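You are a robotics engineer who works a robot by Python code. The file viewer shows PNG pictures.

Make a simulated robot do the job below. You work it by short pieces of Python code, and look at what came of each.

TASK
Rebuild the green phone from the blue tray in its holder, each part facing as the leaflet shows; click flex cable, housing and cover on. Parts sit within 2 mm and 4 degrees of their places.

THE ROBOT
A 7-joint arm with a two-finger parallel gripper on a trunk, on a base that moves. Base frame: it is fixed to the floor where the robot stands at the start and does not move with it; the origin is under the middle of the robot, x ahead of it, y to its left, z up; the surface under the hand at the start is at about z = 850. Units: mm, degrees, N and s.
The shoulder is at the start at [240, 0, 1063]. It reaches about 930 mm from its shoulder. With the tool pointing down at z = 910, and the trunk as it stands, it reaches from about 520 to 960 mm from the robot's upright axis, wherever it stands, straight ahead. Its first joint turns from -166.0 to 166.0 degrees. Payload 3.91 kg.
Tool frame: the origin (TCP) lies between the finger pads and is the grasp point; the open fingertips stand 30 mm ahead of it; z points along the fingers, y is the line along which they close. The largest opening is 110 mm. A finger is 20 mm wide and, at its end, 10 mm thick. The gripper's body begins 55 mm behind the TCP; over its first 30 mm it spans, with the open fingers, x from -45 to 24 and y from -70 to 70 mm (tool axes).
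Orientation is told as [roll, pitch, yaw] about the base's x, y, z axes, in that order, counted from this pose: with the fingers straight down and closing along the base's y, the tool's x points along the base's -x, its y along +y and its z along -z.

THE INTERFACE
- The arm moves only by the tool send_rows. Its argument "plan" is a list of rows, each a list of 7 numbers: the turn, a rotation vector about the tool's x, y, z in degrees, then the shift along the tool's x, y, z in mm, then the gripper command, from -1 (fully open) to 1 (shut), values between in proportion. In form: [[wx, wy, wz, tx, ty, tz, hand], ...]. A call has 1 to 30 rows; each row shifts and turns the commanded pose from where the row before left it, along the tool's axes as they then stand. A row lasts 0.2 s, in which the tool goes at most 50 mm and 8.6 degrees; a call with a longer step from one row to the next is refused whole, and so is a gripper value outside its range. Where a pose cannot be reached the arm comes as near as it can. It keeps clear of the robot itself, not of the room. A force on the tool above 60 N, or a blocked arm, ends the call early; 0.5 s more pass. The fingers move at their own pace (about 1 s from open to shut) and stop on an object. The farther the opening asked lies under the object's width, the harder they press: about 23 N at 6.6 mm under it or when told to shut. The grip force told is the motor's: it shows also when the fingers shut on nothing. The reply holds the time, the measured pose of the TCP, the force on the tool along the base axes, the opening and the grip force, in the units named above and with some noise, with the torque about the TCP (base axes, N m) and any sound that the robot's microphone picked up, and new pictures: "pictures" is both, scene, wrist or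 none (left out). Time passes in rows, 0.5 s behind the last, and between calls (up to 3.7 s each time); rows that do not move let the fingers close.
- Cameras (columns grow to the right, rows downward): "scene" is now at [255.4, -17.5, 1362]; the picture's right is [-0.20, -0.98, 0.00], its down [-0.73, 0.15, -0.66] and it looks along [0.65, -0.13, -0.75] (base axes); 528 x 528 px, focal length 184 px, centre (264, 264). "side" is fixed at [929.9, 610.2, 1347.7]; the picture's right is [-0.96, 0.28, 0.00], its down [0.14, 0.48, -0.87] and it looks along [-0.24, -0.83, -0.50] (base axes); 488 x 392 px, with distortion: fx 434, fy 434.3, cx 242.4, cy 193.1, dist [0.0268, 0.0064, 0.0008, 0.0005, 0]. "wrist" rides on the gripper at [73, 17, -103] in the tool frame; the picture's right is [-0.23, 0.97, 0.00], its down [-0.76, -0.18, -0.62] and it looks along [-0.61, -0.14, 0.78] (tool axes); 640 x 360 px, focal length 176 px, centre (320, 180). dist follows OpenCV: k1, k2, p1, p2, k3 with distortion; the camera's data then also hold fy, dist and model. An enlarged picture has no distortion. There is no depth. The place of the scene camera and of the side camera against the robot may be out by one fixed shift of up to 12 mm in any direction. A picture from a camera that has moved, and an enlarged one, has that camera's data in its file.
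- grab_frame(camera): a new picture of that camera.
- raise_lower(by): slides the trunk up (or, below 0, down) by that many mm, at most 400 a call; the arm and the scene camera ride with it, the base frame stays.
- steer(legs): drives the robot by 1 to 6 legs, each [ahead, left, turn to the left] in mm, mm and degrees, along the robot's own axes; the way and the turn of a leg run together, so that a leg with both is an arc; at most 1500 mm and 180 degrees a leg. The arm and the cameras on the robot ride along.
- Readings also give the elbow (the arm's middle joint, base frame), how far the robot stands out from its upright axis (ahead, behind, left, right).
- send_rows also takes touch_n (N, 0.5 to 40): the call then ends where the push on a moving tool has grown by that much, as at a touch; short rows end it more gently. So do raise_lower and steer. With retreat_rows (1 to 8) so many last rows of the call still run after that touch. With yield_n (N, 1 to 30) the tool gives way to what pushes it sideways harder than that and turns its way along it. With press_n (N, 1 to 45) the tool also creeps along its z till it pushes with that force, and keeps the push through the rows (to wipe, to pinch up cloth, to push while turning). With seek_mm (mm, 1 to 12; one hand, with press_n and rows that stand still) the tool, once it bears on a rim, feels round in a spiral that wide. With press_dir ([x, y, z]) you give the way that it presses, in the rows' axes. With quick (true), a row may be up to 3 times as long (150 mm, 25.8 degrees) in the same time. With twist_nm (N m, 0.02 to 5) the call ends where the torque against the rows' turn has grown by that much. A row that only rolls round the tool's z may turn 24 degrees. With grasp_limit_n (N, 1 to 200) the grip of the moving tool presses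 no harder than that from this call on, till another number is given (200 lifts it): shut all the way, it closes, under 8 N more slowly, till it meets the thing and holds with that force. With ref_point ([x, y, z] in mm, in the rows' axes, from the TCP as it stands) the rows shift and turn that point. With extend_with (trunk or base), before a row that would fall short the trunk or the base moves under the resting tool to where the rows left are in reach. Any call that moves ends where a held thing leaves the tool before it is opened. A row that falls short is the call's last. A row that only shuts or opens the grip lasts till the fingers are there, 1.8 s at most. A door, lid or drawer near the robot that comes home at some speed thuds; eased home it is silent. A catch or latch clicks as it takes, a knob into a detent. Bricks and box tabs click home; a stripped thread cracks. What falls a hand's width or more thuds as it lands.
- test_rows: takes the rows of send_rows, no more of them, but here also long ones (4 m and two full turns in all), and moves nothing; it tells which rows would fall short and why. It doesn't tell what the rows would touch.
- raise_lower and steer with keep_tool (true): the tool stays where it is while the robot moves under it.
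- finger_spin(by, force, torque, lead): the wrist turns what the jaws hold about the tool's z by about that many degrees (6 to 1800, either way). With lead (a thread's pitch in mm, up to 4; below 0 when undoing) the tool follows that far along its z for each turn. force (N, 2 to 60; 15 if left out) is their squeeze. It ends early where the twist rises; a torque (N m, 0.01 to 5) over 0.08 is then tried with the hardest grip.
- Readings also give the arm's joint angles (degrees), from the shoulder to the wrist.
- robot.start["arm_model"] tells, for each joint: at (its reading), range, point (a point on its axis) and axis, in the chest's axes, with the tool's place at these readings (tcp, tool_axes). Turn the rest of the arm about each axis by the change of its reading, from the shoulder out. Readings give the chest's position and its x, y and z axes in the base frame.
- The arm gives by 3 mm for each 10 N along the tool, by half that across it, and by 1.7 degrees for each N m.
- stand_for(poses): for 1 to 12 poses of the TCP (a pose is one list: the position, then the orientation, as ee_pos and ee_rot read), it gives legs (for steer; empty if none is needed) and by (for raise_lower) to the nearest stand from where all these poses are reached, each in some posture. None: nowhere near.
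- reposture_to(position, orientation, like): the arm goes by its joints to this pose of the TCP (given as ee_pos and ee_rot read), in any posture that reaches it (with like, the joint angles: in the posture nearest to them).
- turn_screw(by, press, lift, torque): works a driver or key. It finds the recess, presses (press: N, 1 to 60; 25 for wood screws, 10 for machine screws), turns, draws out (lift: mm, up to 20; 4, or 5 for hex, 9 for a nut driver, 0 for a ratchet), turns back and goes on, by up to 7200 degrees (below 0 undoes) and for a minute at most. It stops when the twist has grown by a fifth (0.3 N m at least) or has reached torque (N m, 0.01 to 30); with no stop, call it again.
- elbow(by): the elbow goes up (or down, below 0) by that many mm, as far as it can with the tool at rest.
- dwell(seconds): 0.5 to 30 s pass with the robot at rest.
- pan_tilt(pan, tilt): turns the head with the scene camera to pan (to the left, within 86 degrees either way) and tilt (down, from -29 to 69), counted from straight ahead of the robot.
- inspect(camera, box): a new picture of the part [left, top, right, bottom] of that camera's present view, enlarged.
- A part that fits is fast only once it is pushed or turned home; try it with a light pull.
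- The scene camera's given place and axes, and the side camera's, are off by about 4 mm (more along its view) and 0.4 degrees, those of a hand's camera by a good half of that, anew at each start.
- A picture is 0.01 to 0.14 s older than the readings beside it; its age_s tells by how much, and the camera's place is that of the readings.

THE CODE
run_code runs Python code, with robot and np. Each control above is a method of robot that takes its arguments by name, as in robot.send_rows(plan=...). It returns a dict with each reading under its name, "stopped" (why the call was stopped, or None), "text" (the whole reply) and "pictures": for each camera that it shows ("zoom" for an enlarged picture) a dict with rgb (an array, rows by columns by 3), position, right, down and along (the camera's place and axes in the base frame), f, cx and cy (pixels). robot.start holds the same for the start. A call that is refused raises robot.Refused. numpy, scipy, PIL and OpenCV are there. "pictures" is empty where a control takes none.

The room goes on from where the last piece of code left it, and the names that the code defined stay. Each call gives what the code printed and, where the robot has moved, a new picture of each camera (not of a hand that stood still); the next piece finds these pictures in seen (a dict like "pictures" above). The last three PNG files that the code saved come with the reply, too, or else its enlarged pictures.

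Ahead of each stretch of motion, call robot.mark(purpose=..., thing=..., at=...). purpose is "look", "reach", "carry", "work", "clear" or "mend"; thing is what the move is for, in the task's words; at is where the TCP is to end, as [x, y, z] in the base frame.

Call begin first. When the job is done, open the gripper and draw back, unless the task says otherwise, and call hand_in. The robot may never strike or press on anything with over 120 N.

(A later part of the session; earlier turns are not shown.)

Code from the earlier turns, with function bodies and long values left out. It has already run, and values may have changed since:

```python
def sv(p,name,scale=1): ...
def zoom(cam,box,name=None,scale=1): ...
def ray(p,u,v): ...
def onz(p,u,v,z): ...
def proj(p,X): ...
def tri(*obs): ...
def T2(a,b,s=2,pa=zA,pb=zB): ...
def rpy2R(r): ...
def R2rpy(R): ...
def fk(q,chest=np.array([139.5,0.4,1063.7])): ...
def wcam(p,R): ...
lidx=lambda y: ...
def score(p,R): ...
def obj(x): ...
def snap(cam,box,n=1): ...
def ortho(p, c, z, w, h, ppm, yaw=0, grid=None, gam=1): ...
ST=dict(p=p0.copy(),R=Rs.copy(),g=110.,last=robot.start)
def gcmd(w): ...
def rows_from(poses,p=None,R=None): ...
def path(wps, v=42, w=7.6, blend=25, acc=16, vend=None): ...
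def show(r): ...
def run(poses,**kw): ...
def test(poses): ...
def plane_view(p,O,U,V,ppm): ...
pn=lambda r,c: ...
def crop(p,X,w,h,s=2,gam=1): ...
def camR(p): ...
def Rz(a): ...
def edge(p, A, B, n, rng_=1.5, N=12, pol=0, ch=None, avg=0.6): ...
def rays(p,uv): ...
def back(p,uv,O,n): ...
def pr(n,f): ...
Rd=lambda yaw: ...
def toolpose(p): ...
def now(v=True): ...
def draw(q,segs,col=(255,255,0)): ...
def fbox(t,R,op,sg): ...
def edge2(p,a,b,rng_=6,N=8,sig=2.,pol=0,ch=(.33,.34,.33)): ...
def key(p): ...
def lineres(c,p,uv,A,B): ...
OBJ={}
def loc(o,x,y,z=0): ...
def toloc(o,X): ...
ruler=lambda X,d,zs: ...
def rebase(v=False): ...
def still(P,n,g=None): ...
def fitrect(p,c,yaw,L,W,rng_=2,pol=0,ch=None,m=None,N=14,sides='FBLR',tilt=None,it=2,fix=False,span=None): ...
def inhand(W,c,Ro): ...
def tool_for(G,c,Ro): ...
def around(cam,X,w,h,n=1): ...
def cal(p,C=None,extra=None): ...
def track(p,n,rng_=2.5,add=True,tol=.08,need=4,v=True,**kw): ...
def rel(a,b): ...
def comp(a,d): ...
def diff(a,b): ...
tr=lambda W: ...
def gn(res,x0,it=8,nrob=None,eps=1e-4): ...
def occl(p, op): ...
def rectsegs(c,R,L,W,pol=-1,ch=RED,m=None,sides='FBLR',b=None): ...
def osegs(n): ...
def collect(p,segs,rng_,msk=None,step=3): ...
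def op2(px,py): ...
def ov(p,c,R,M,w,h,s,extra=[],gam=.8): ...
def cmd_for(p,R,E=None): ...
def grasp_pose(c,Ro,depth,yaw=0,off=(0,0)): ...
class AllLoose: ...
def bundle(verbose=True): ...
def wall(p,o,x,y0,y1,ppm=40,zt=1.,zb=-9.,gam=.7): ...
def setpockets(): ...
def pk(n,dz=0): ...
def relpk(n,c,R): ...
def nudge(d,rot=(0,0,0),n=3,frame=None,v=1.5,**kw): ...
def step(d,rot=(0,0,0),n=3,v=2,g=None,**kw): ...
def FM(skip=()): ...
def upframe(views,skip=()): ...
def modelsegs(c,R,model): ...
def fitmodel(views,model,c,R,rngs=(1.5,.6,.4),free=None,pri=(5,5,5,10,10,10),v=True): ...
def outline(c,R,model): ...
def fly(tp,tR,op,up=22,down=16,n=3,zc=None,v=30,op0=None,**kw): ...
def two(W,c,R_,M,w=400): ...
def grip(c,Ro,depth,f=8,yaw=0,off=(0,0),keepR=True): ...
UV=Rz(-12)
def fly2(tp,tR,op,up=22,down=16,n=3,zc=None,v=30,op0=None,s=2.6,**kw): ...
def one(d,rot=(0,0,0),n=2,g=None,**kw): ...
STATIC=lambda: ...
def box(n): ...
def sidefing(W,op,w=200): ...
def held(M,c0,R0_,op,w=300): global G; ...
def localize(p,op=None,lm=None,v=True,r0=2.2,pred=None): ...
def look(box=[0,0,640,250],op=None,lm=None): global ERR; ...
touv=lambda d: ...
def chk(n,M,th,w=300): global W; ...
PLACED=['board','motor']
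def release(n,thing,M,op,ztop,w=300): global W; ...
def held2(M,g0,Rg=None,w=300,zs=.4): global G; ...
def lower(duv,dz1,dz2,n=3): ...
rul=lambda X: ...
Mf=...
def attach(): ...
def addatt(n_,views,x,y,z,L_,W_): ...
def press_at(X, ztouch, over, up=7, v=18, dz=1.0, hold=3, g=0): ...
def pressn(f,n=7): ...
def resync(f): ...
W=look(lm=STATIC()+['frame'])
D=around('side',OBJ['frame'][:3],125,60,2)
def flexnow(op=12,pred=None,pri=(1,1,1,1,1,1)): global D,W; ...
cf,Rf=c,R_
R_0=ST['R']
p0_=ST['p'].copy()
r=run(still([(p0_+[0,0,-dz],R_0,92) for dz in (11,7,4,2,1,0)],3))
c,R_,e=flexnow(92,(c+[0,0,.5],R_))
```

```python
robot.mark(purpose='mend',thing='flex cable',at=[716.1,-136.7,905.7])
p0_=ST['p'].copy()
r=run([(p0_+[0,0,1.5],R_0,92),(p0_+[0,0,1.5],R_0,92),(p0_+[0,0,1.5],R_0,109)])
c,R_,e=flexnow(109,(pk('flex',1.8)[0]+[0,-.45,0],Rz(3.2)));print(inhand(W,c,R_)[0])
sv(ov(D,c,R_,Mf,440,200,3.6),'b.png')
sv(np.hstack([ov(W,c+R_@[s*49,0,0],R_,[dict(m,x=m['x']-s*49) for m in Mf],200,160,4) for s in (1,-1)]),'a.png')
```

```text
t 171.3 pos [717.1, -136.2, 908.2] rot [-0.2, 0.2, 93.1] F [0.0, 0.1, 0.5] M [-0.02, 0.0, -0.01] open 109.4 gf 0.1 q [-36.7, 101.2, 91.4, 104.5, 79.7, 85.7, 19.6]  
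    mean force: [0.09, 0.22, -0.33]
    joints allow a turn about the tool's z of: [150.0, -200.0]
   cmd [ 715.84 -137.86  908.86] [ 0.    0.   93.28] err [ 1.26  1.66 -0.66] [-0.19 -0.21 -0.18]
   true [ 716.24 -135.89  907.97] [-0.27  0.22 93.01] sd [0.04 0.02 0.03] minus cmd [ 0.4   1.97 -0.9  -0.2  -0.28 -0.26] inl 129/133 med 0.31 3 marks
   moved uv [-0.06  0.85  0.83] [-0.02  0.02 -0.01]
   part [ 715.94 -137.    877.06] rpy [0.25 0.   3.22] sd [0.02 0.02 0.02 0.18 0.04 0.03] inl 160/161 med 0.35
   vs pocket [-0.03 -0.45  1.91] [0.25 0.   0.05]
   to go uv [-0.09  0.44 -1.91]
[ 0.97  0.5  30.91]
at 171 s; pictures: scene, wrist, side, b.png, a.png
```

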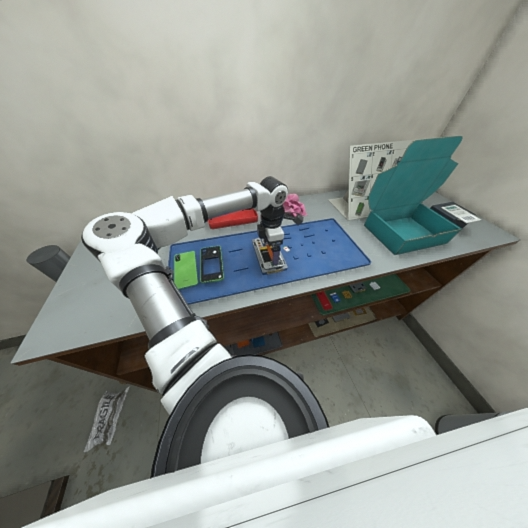

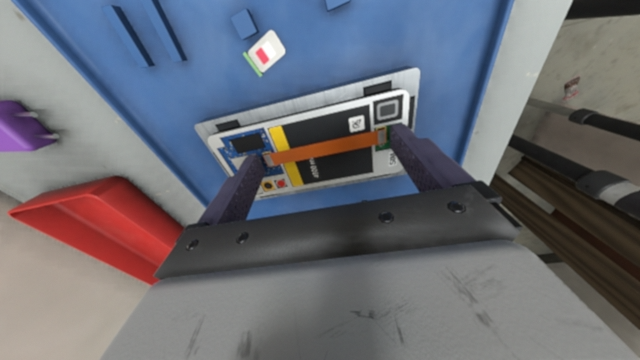

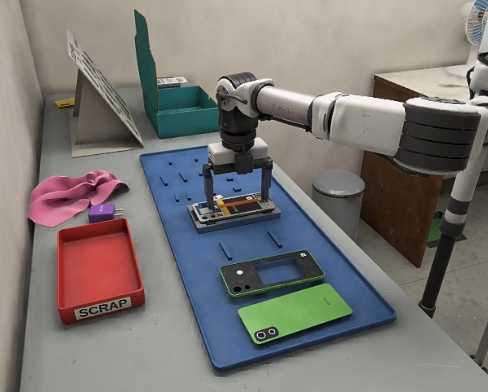

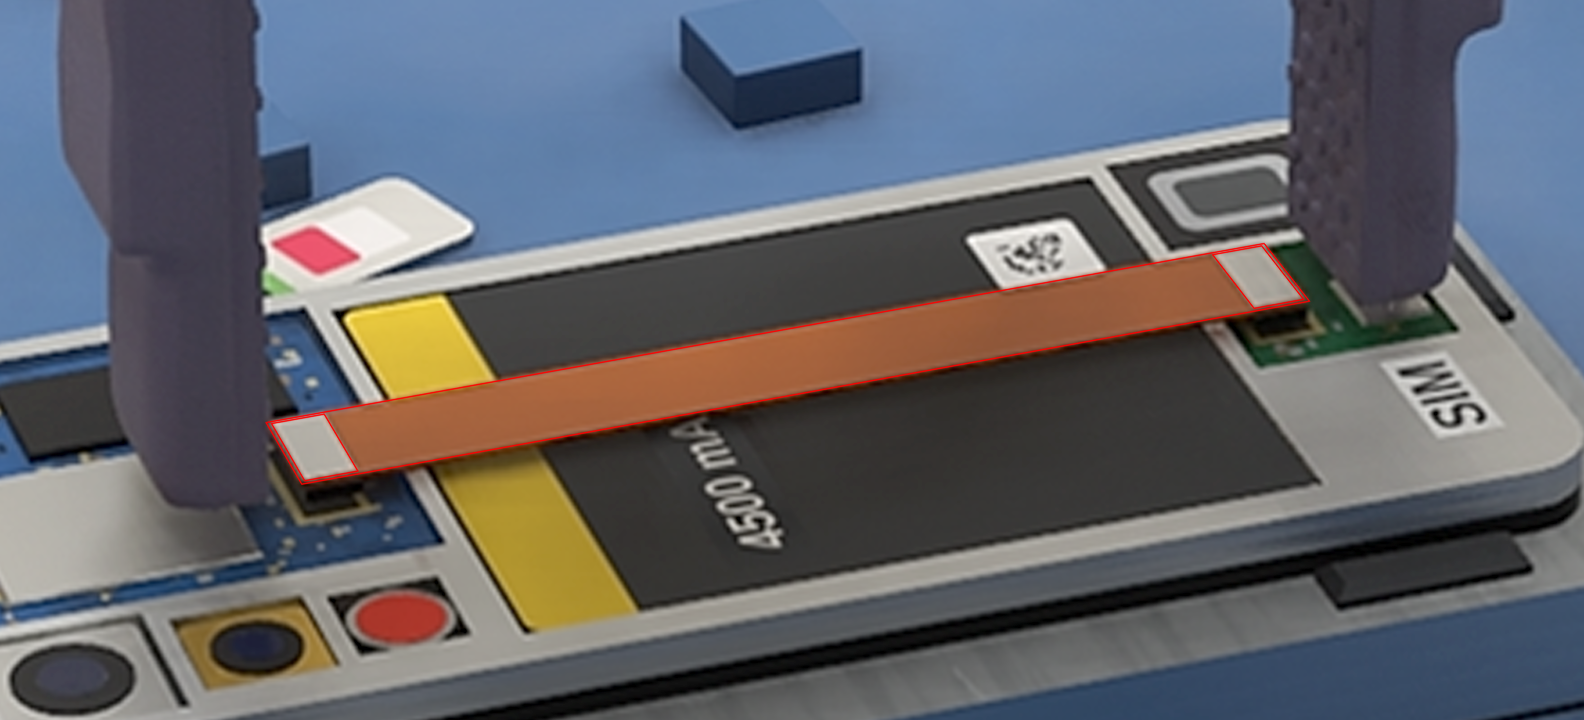

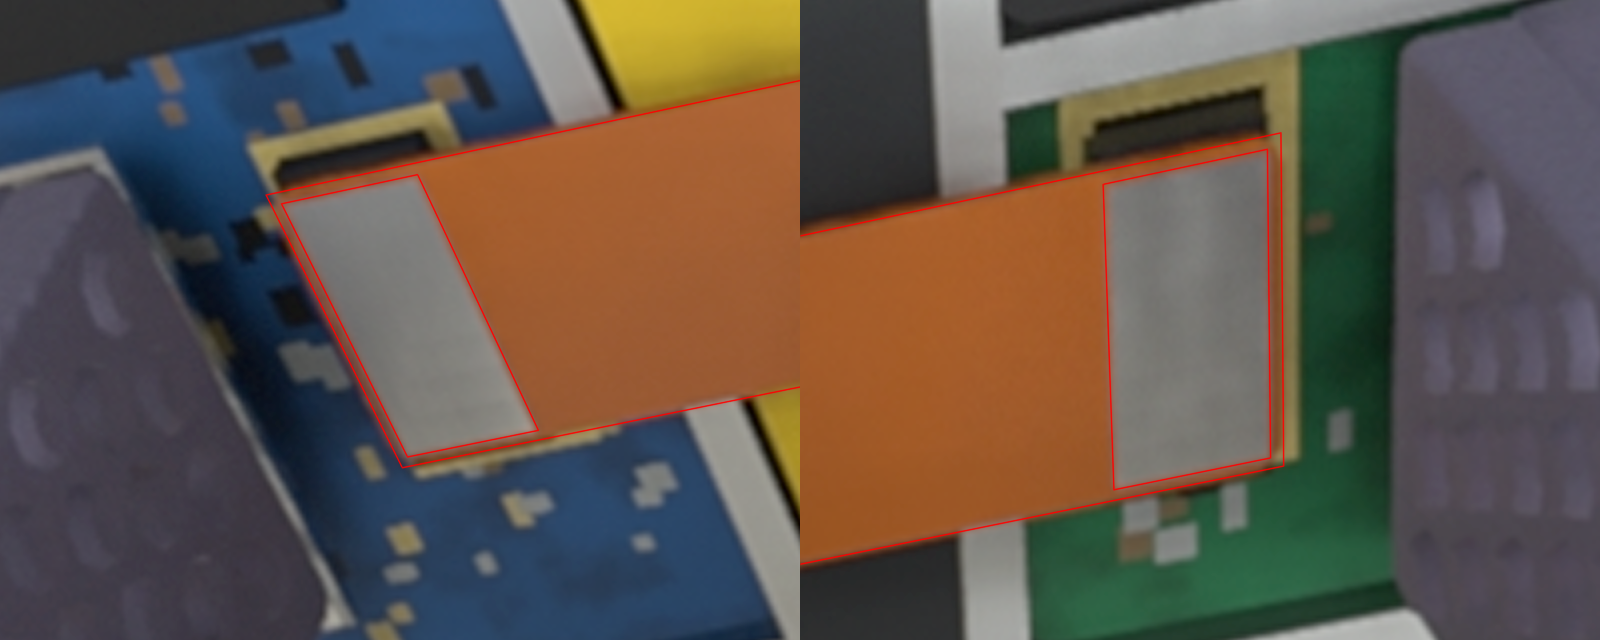

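```python
cf,Rf=c,R_
p0_=ST['p'].copy()
r=run([(p0_+[0,0,-2.3],R_0,109),(p0_+[0,0,-2.3],R_0,109),(p0_+[0,0,-2.3],R_0,0)],grasp_limit_n=6)
c,R_,e=flexnow(103,(cf+[.4,0,0],Rf));G=inhand(W,c,R_);print(G[0])
assert 100<r['opening']<104
p1_=ST['p'].copy()
run(still(path([(p1_+[0,0,30],None,None)],v=15,acc=6),2))
c,R_,e=flexnow(103);G=inhand(W,c,R_);print(G[0])
sv(ov(D,c,R_,Mf,440,200,3.6),'b.png')
```

```text
t 172.7 pos [716.3, -135.4, 905.1] rot [-0.3, 0.1, 93.1] F [-0.7, 0.2, 1.1] M [0.01, 0.04, -0.03] open 102.7 gf 6.2 q [-36.7, 101.0, 91.6, 104.5, 80.0, 85.5, 19.6]  
    mean force: [-0.07, -0.03, -0.17]
    joints allow a turn about the tool's z of: [150.0, -200.0]
   cmd [ 715.84 -137.86  906.56] [ 0.    0.   93.28] err [ 0.46  2.46 -1.46] [-0.08 -0.31 -0.18]
   true [ 716.43 -136.11  905.95] [-0.29  0.19 93.03] sd [0.04 0.02 0.03] minus cmd [ 0.6   1.75 -0.61 -0.17 -0.3  -0.25] inl 131/136 med 0.33 3 marks
   moved uv [ 0.24 -0.17 -2.01] [ 0.04 -0.01  0.02]
   part [ 716.61 -136.67  876.68] rpy [ 0.51 -0.06  3.05] sd [0.03 0.02 0.03 0.2  0.04 0.03] inl 130/134 med 0.35
   vs pocket [ 0.66 -0.16  1.52] [ 0.51 -0.06 -0.12]
   to go uv [-0.68 -0.02 -1.52]
[ 0.47 -0.   29.28]
t 174.2 pos [716.2, -135.8, 935.3] rot [-0.3, 0.1, 93.1] F [0.8, -0.6, -0.5] M [-0.02, 0.02, -0.01] open 102.7 gf 5.5 q [-36.8, 102.7, 88.5, 103.8, 77.5, 88.2, 20.0]  
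    mean force: [0.37, 0.14, 0.06]
    joints allow a turn about the tool's z of: [150.0, -200.0]
   cmd [ 715.84 -137.86  936.56] [ 0.    0.   93.28] err [ 0.36  2.06 -1.26] [-0.08 -0.31 -0.18]
   true [ 716.   -136.38  935.53] [-0.28  0.2  93.02] sd [0.07 0.04 0.04] minus cmd [ 0.16  1.48 -1.03 -0.18 -0.29 -0.25] inl 140/141 med 0.31 3 marks
   moved uv [-0.37 -0.36 29.58] [-0.01  0.01 -0.01]
   part [ 716.14 -137.05  906.37] rpy [ 1.09 -0.01  3.09] sd [0.03 0.02 0.03 0.24 0.04 0.03] inl 113/126 med 0.48
   vs pocket [ 0.16 -0.51 31.21] [ 1.09 -0.01 -0.08]
   to go uv [ -0.29   0.45 -31.21]
[ 0.58  0.04 29.17]
at 174 s; pictures: scene, wrist, side, b.png
```

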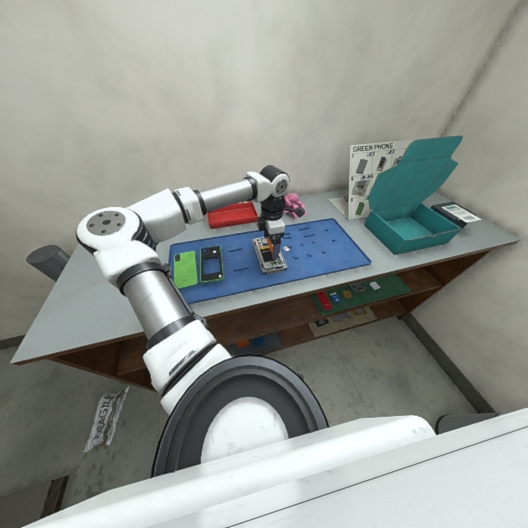

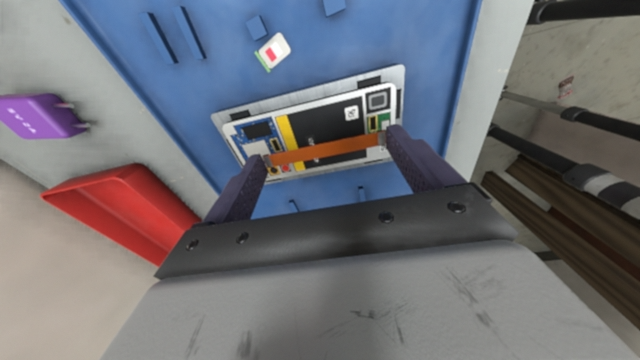

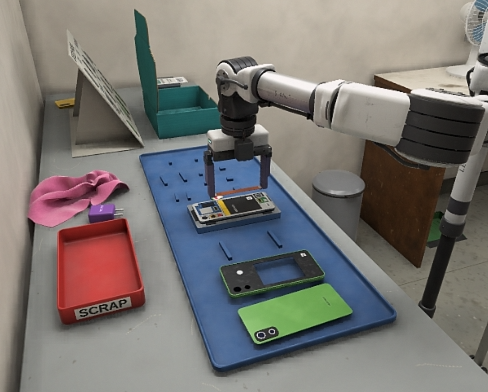

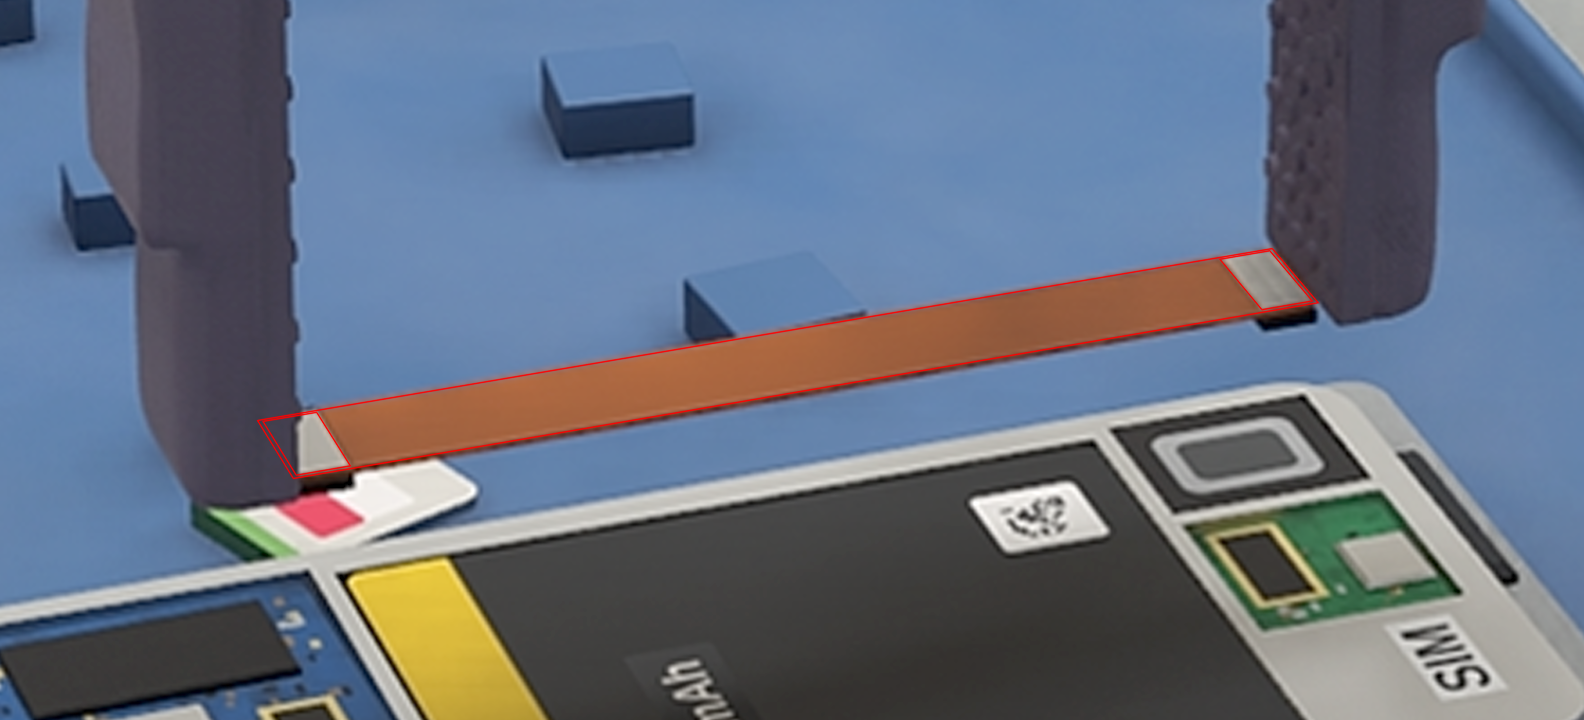

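```python
robot.mark(purpose='mend',thing='flex cable',at=[716.2,-136.2,905])
p1_=ST['p'].copy()
run(still(path([(p1_+[0,0,-27.5],None,None)],v=15,acc=6),3),grasp_limit_n=10)
c,R_,e=flexnow(103);print(inhand(W,c,R_)[0])
for dz in (1.1,1.1):
    r=one([0,0,-dz],n=3)
    c,R_,e=flexnow(103);print(inhand(W,c,R_)[0])
sv(ov(D,*pk('flex',.6),Mf,440,200,3.6),'b.png')
```

```text
t 175.9 pos [715.1, -136.6, 908.3] rot [-0.3, 0.1, 93.1] F [0.6, -0.5, -0.3] M [0.03, -0.01, 0.0] open 102.6 gf 8.2 q [-36.6, 100.9, 90.9, 104.4, 79.9, 86.2, 19.5]  
    mean force: [-0.01, 0.3, 0.04]
    joints allow a turn about the tool's z of: [150.0, -200.0]
   cmd [ 715.84 -137.86  909.06] [ 0.    0.   93.28] err [-0.74  1.26 -0.76] [-0.08 -0.31 -0.18]
   true [ 716.28 -137.11  908.76] [-0.3   0.19 93.02] sd [0.04 0.02 0.03] minus cmd [ 0.44  0.75 -0.31 -0.17 -0.31 -0.25] inl 131/136 med 0.31 3 marks
   moved uv [  0.43  -0.65 -26.78] [ 0.01 -0.01  0.  ]
   part [ 716.43 -137.72  879.5 ] rpy [0.6  0.01 3.04] sd [0.03 0.02 0.03 0.22 0.04 0.03] inl 124/129 med 0.38
   vs pocket [ 0.42 -1.19  4.35] [ 0.6   0.01 -0.13]
   to go uv [-0.71  1.04 -4.35]
[ 0.52  0.03 29.25]
t 176.8 pos [716.2, -136.0, 908.4] rot [-0.3, 0.1, 93.1] F [-0.5, 0.5, 0.7] M [-0.01, 0.02, 0.02] open 102.6 gf 8.9 q [-36.6, 100.8, 91.0, 104.5, 80.0, 86.2, 19.4]  
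    mean force: [-0.13, -0.08, -0.16]
    joints allow a turn about the tool's z of: [150.0, -200.0]
   cmd [ 715.84 -137.86  907.96] [ 0.    0.   93.28] err [0.36 1.86 0.44] [-0.08 -0.31 -0.18]
   true [ 716.24 -137.08  907.78] [-0.28  0.18 93.02] sd [0.04 0.02 0.03] minus cmd [ 0.4   0.78 -0.18 -0.17 -0.29 -0.25] inl 131/136 med 0.31 3 marks
   moved uv [-0.04  0.02 -0.97] [-0.    0.01 -0.  ]
   part [ 716.39 -137.67  878.51] rpy [0.56 0.02 3.05] sd [0.03 0.02 0.03 0.22 0.04 0.03] inl 124/129 med 0.35
   vs pocket [ 0.38 -1.15  3.35] [ 0.56  0.02 -0.13]
   to go uv [-0.66  1.01 -3.35]
[ 0.5   0.03 29.28]
t 177.7 pos [716.7, -136.2, 906.0] rot [-0.3, 0.1, 93.1] F [-0.3, -1.1, 0.2] M [0.0, 0.0, -0.01] open 102.6 gf 9.1 q [-36.6, 100.7, 91.1, 104.5, 80.1, 86.0, 19.4]  
    mean force: [0.13, 0.28, -0.36]
    joints allow a turn about the tool's z of: [150.0, -200.0]
   cmd [ 715.84 -137.86  906.86] [ 0.    0.   93.28] err [ 0.86  1.66 -0.86] [-0.08 -0.31 -0.18]
   true [ 716.27 -137.01  906.29] [-0.28  0.19 93.02] sd [0.04 0.02 0.03] minus cmd [ 0.44  0.86 -0.57 -0.17 -0.29 -0.25] inl 130/135 med 0.31 3 marks
   moved uv [ 0.02  0.08 -1.5 ] [-0.  0.  0.]
   part [ 716.42 -137.59  877.03] rpy [0.48 0.   3.05] sd [0.03 0.02 0.03 0.22 0.04 0.03] inl 125/129 med 0.34
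   vs pocket [ 0.42 -1.07  1.88] [ 0.48  0.   -0.12]
   to go uv [-0.68  0.92 -1.88]
[ 0.5   0.03 29.26]
at 178 s; pictures: scene, wrist, side, b.png
```

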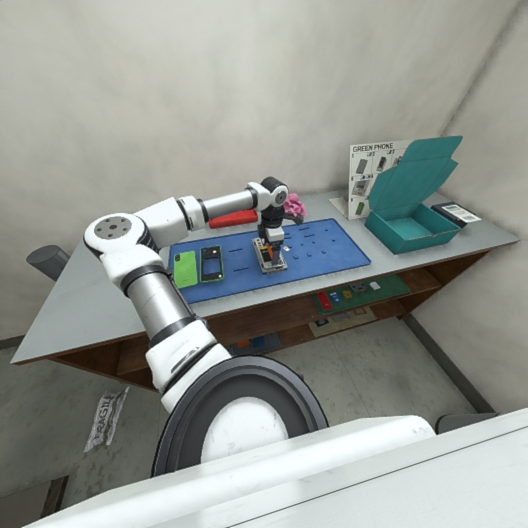

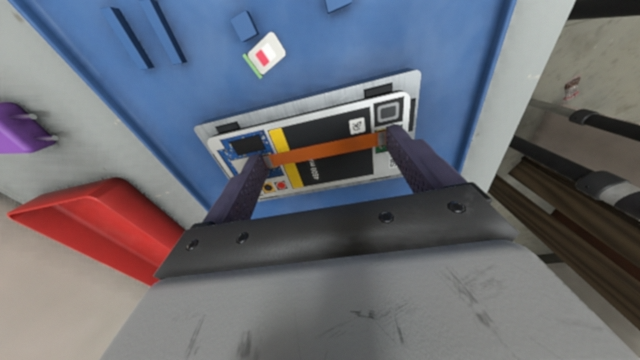

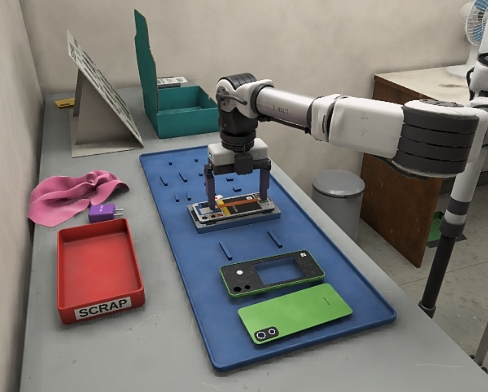

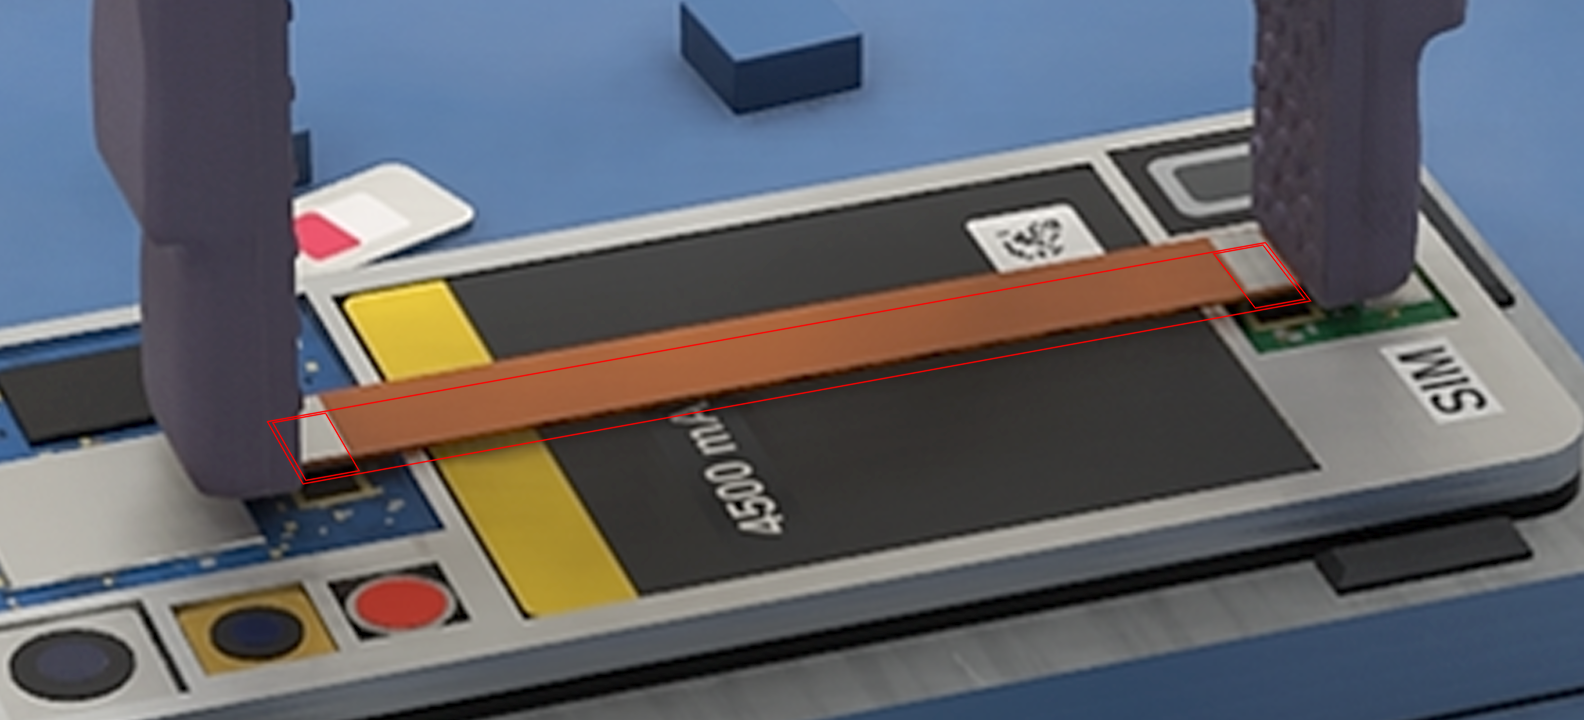

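```python
r=one(UV@[0,1,0],n=3)
c,R_,e=flexnow(103);print(inhand(W,c,R_)[0])
sv(ov(D,*pk('flex',.6),Mf,440,200,3.6),'b.png')
```

```text
t 178.6 pos [716.5, -134.8, 906.2] rot [-0.3, 0.1, 93.1] F [-0.3, -0.4, -0.4] M [0.0, 0.01, -0.02] open 102.6 gf 9.3 q [-36.7, 100.7, 91.1, 104.5, 80.1, 86.0, 19.5]  
    mean force: [-0.15, 0.22, 0.16]
    joints allow a turn about the tool's z of: [150.0, -200.0]
   cmd [ 716.04 -136.88  906.86] [ 0.    0.   93.28] err [ 0.46  2.08 -0.66] [-0.08 -0.31 -0.18]
   true [ 716.48 -135.99  906.29] [-0.29  0.2  93.02] sd [0.04 0.02 0.03] minus cmd [ 0.44  0.89 -0.57 -0.19 -0.3  -0.25] inl 132/137 med 0.33 3 marks
   moved uv [-0.01  1.03  0.  ] [-0.02 -0.01 -0.  ]
   part [ 716.63 -136.59  877.04] rpy [ 0.39 -0.    3.04] sd [0.03 0.02 0.03 0.21 0.04 0.03] inl 126/133 med 0.34
   vs pocket [ 0.68 -0.08  1.88] [ 0.39 -0.   -0.13]
   to go uv [-0.68 -0.1  -1.88]
[ 0.5   0.03 29.26]
at 179 s; pictures: scene, wrist, side, b.png
```

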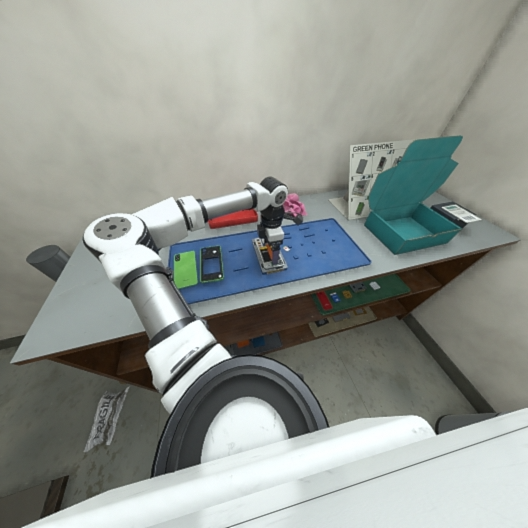

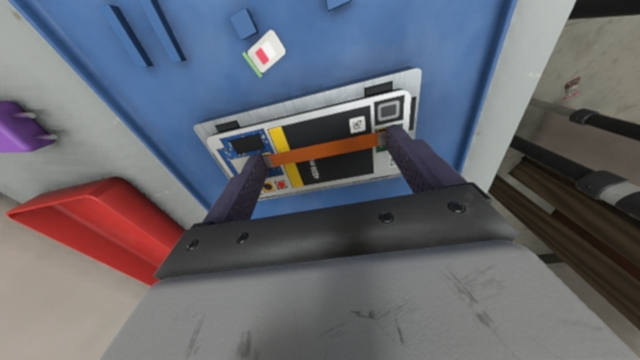

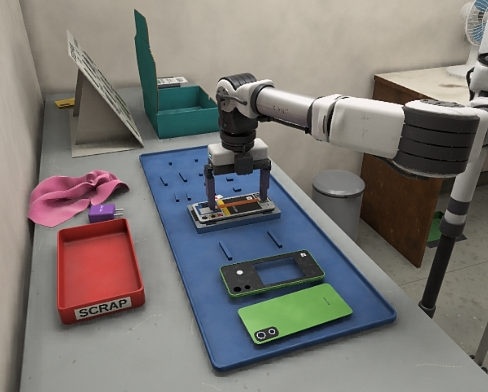

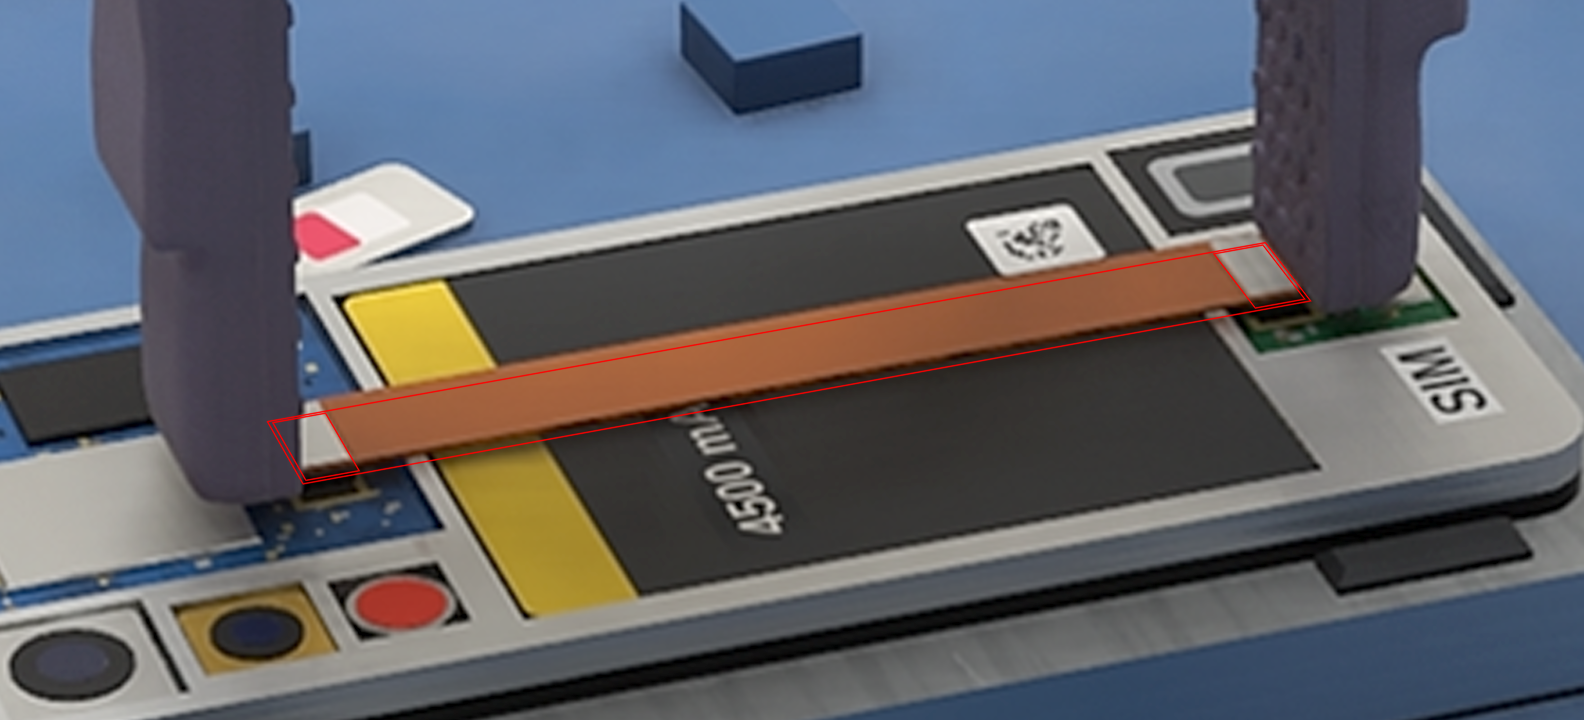

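```python
r=one(UV@[-.8,0,0],n=3)
c,R_,e=flexnow(103);print(inhand(W,c,R_)[0])
sv(ov(D,*pk('flex',.6),Mf,440,200,3.6),'b.png')
```

```text
t 179.5 pos [716.5, -134.8, 906.2] rot [-0.3, 0.1, 93.1] F [0.3, -0.8, 0.4] M [-0.01, 0.05, 0.0] open 102.6 gf 8.8 q [-36.7, 100.7, 91.1, 104.5, 80.1, 86.0, 19.5]  
    mean force: [-0.14, -0.07, -0.08]
    joints allow a turn about the tool's z of: [150.0, -200.0]
   cmd [ 715.26 -136.72  906.86] [ 0.    0.   93.28] err [ 1.24  1.92 -0.66] [-0.08 -0.31 -0.18]
   true [ 716.49 -136.    906.3 ] [-0.29  0.2  93.03] sd [0.04 0.02 0.03] minus cmd [ 1.23  0.72 -0.56 -0.19 -0.3  -0.25] inl 132/137 med 0.32 3 marks
   moved uv [ 0.01 -0.    0.01] [ 0. -0.  0.]
   part [ 716.64 -136.59  877.04] rpy [ 0.39 -0.01  3.04] sd [0.03 0.02 0.03 0.21 0.04 0.03] inl 126/133 med 0.34
   vs pocket [ 0.69 -0.08  1.88] [ 0.39 -0.01 -0.13]
   to go uv [-0.69 -0.1  -1.88]
[ 0.5   0.03 29.26]
at 180 s; pictures: scene, wrist, side, b.png
```

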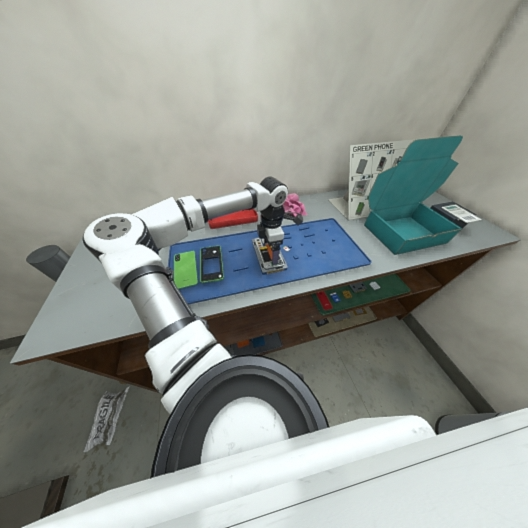

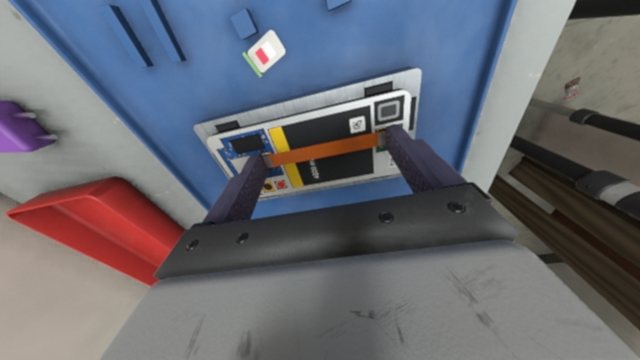

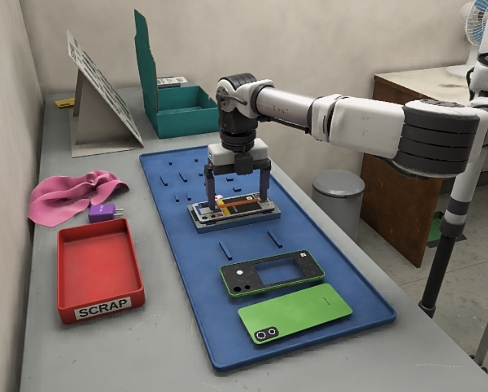

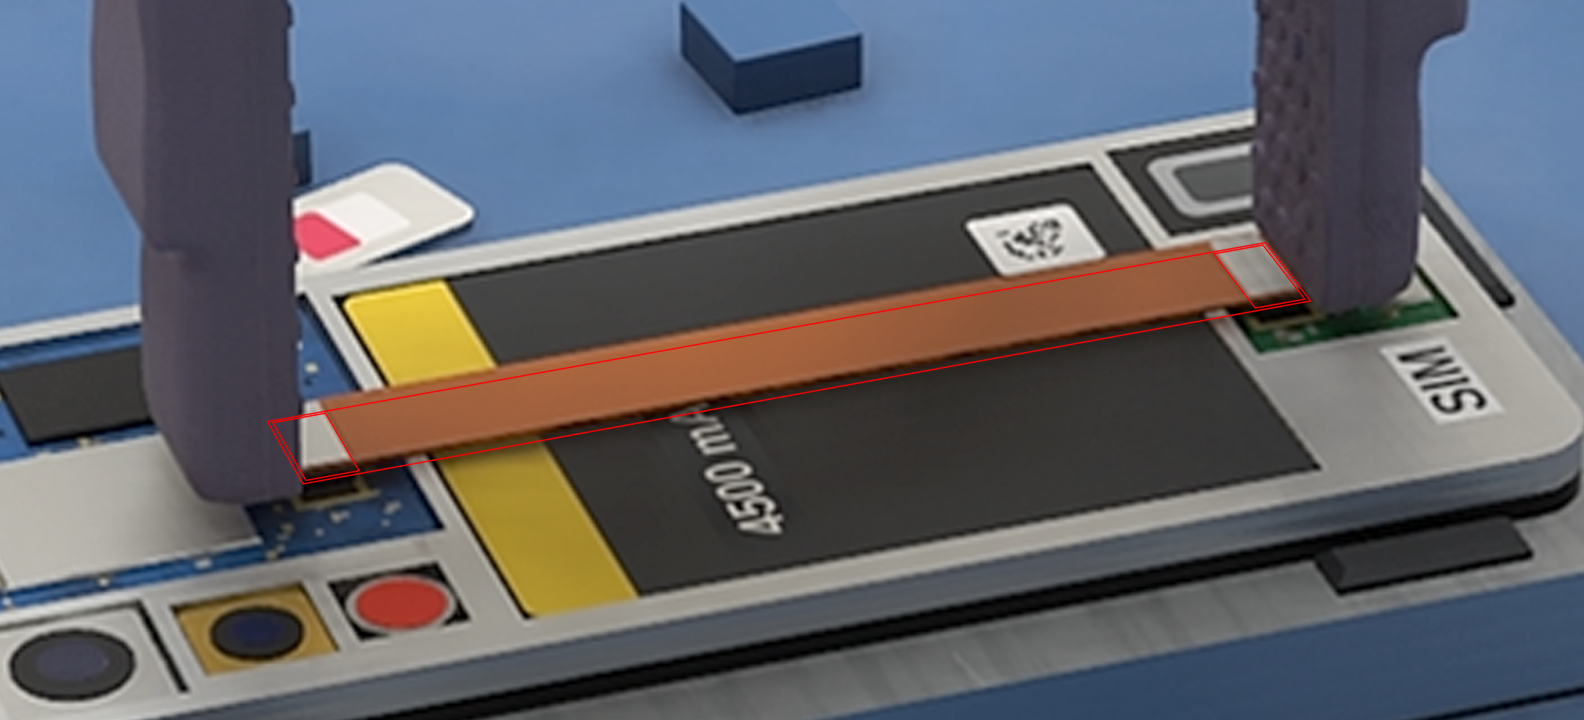

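```python
r=one(UV@[-.3,0,0],n=2)
c,R_,e=flexnow(103);print(inhand(W,c,R_)[0])
r=one([0,0,-1],n=4)
c,R_,e=flexnow(103);print(inhand(W,c,R_)[0])
sv(ov(D,*pk('flex',.6),Mf,440,200,3.6),'b.png')
```

```text
t 180.2 pos [715.4, -135.4, 906.1] rot [-0.3, 0.1, 93.1] F [0.1, 0.6, -0.4] M [0.01, 0.01, -0.02] open 102.6 gf 8.8 q [-36.8, 100.7, 91.1, 104.7, 80.1, 86.0, 19.4]  
    mean force: [-0.26, -0.18, 0.11]
    joints allow a turn about the tool's z of: [150.0, -200.0]
   cmd [ 714.97 -136.65  906.86] [ 0.    0.   93.28] err [ 0.43  1.25 -0.76] [-0.08 -0.31 -0.18]
   true [ 715.52 -135.79  906.32] [-0.29  0.2  93.03] sd [0.04 0.02 0.03] minus cmd [ 0.55  0.86 -0.54 -0.18 -0.31 -0.25] inl 130/135 med 0.30 3 marks
   moved uv [-0.99 -0.    0.02] [ 0.   -0.01 -0.  ]
   part [ 715.68 -136.39  877.08] rpy [ 0.26 -0.01  3.04] sd [0.03 0.02 0.03 0.21 0.04 0.03] inl 122/125 med 0.35
   vs pocket [-0.26  0.17  1.92] [ 0.26 -0.01 -0.14]
   to go uv [ 0.29 -0.1  -1.92]
[ 0.5   0.02 29.25]
t 181.3 pos [716.1, -134.1, 905.2] rot [-0.2, 0.1, 93.1] F [-0.3, 0.8, 0.1] M [-0.02, 0.0, 0.02] open 102.6 gf 8.1 q [-36.8, 100.6, 91.2, 104.7, 80.2, 86.0, 19.4]  
    mean force: [0.02, 0.33, 0.39]
    joints allow a turn about the tool's z of: [150.0, -200.0]
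   cmd [ 714.97 -136.65  905.86] [ 0.    0.   93.28] err [ 1.13  2.55 -0.66] [-0.09 -0.21 -0.18]
   true [ 715.51 -135.78  905.43] [-0.27  0.2  93.02] sd [0.04 0.02 0.03] minus cmd [ 0.54  0.88 -0.43 -0.19 -0.28 -0.25] inl 130/135 med 0.31 3 marks
   moved uv [-0.01  0.01 -0.89] [-0.01  0.02 -0.  ]
   part [ 715.66 -136.37  876.21] rpy [0.23 0.01 3.06] sd [0.03 0.02 0.03 0.2  0.04 0.03] inl 125/126 med 0.38
   vs pocket [-0.28  0.19  1.05] [ 0.23  0.01 -0.12]
   to go uv [ 0.32 -0.11 -1.05]
[ 0.5   0.02 29.23]
at 181 s; pictures: scene, wrist, side, b.png
```

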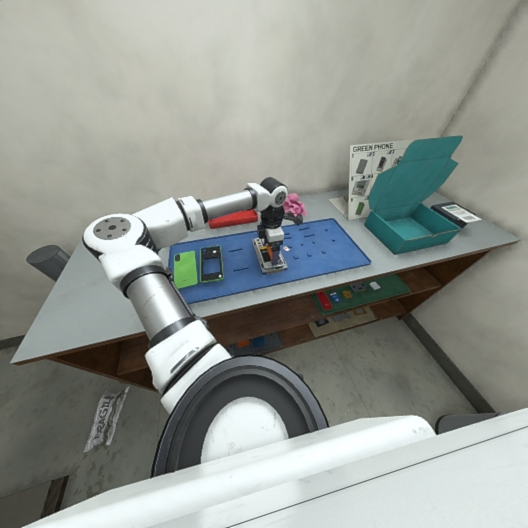

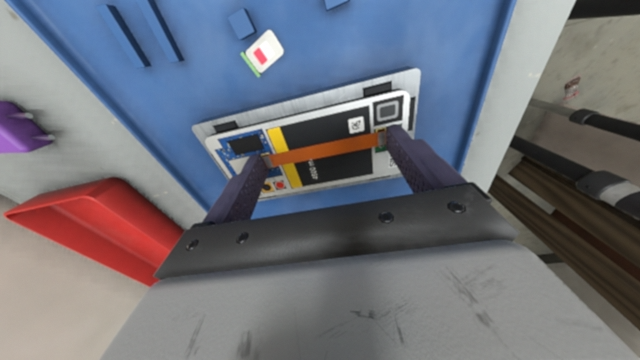

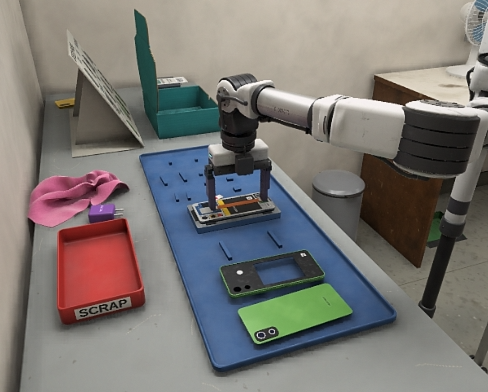

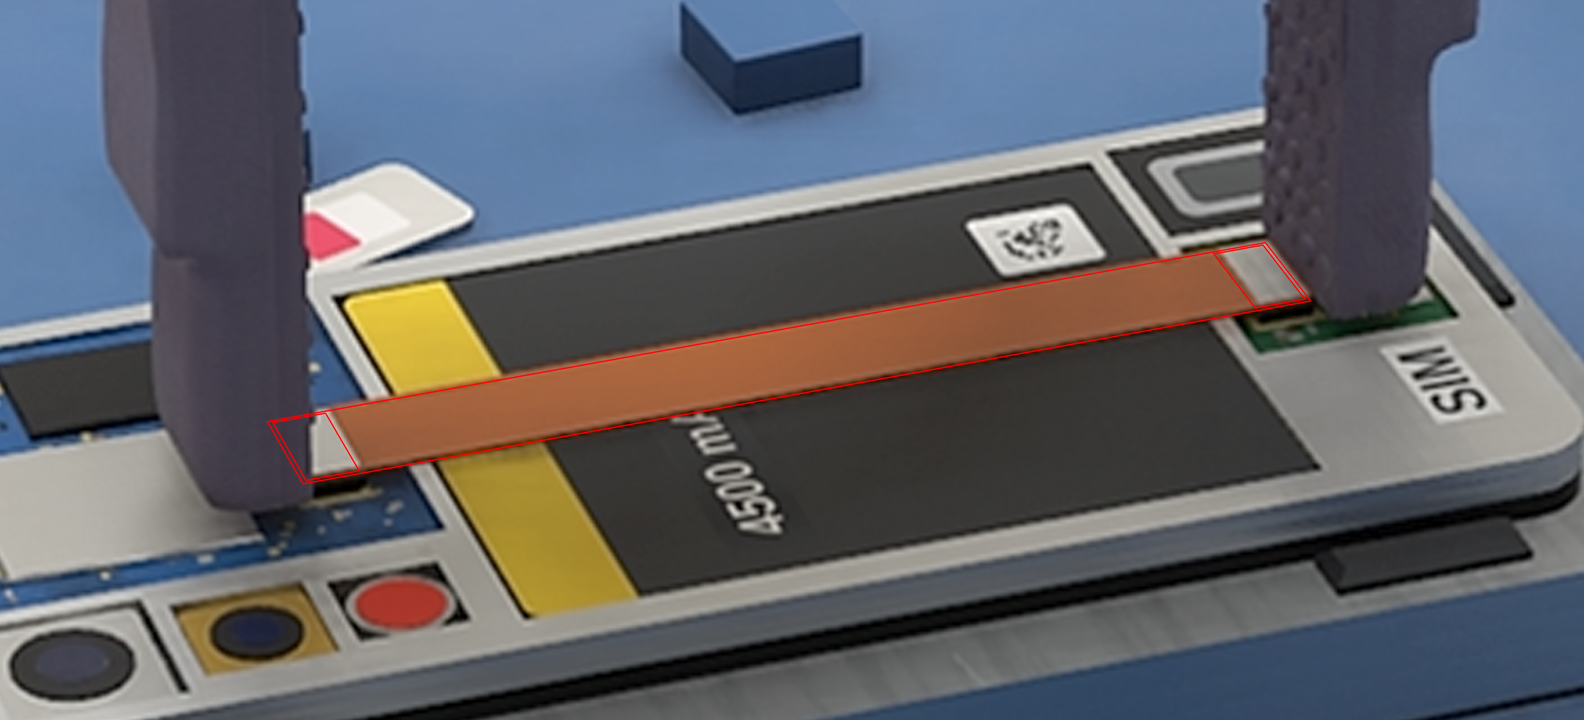

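```python
robot.mark(purpose='work',thing='flex cable',at=[715.5,-135.8,904.8])
p0_=ST['p'].copy()
r=run(still([(p0_+[0,0,-dz],R_0,0) for dz in (1,2.5,4,5.5)],4))
c,R_,e=flexnow(103);print(inhand(W,c,R_)[0])
sv(ov(D,*pk('flex',.6),Mf,440,200,3.6),'a.png')
r=run(still([(p0_+[0,0,-dz],R_0,0) for dz in (3,1,0,-1)],4))
c,R_,e=flexnow(103,(c+[0,0,.6],R_));print(inhand(W,c,R_)[0])
F=OBJ['frame'];fitmodel([(W,occl(W,103)),(D,None)],FM(PLACED),F[:3],Rz(F[3]),rngs=(1.5,.8,.5),pri=(1,1,2,2,2,.5))
sv(ov(D,*pk('flex',.6),Mf,440,200,3.6),'b.png')
```

```text
t 183.0 pos [716.0, -134.1, 904.7] rot [0.0, 0.3, 93.0] F [1.4, 1.7, 9.6] M [-0.03, 0.22, -0.01] open 102.3 gf 8.7 q [-36.8, 100.5, 91.2, 104.5, 80.1, 86.0, 19.6]  
    mean force: [0.73, 0.83, 11.13]
    joints allow a turn about the tool's z of: [150.0, -200.0]
   cmd [ 714.97 -136.65  900.36] [ 0.    0.   93.28] err [1.03 2.55 4.34] [-0.3  -0.02 -0.28]
   true [ 715.43 -135.76  905.02] [-0.08  0.36 93.02] sd [0.04 0.02 0.03] minus cmd [ 0.47  0.9   4.66 -0.36 -0.1  -0.25] inl 131/136 med 0.42 3 marks
   moved uv [-0.08  0.   -0.41] [-0.2   0.14 -0.  ]
   part [ 715.48 -136.42  876.2 ] rpy [0.36 0.62 3.04] sd [0.03 0.02 0.03 0.2  0.04 0.03] inl 128/132 med 0.44
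   vs pocket [-0.46  0.15  1.05] [ 0.36  0.62 -0.13]
   to go uv [ 0.49 -0.02 -1.05]
[ 0.48  0.03 28.82]
t 184.7 pos [714.5, -135.1, 905.3] rot [-0.2, 0.1, 93.2] F [-0.8, 0.1, -0.5] M [0.01, -0.05, 0.0] open 102.3 gf 8.6 q [-36.8, 100.7, 91.1, 104.8, 80.1, 86.0, 19.4]  
    mean force: [-0.12, 0.13, -0.07]
    joints allow a turn about the tool's z of: [150.0, -200.0]
   cmd [ 714.97 -136.65  906.86] [ 0.    0.   93.28] err [-0.47  1.55 -1.56] [-0.09 -0.21 -0.08]
   true [ 715.22 -135.83  906.39] [-0.31  0.2  93.02] sd [0.04 0.02 0.03] minus cmd [ 0.25  0.82 -0.47 -0.18 -0.32 -0.26] inl 132/137 med 0.34 3 marks
   moved uv [-0.19 -0.12  1.37] [ 0.22 -0.18 -0.  ]
   part [ 715.38 -136.42  877.56] rpy [0.37 0.47 3.06] sd [0.03 0.02 0.03 0.22 0.04 0.03] inl 120/126 med 0.35
   vs pocket [-0.56  0.16  2.4 ] [ 0.37  0.47 -0.12]
   to go uv [ 0.58 -0.01 -2.4 ]
[ 0.5   0.02 28.83]
   part [ 727.55 -131.99  875.29] rpy [-0.01  0.    3.22] sd [0.02 0.02 0.02 0.04 0.02 0.02] inl 127/127 med 0.12
at 185 s; pictures: scene, wrist, side, a.png, b.png
```

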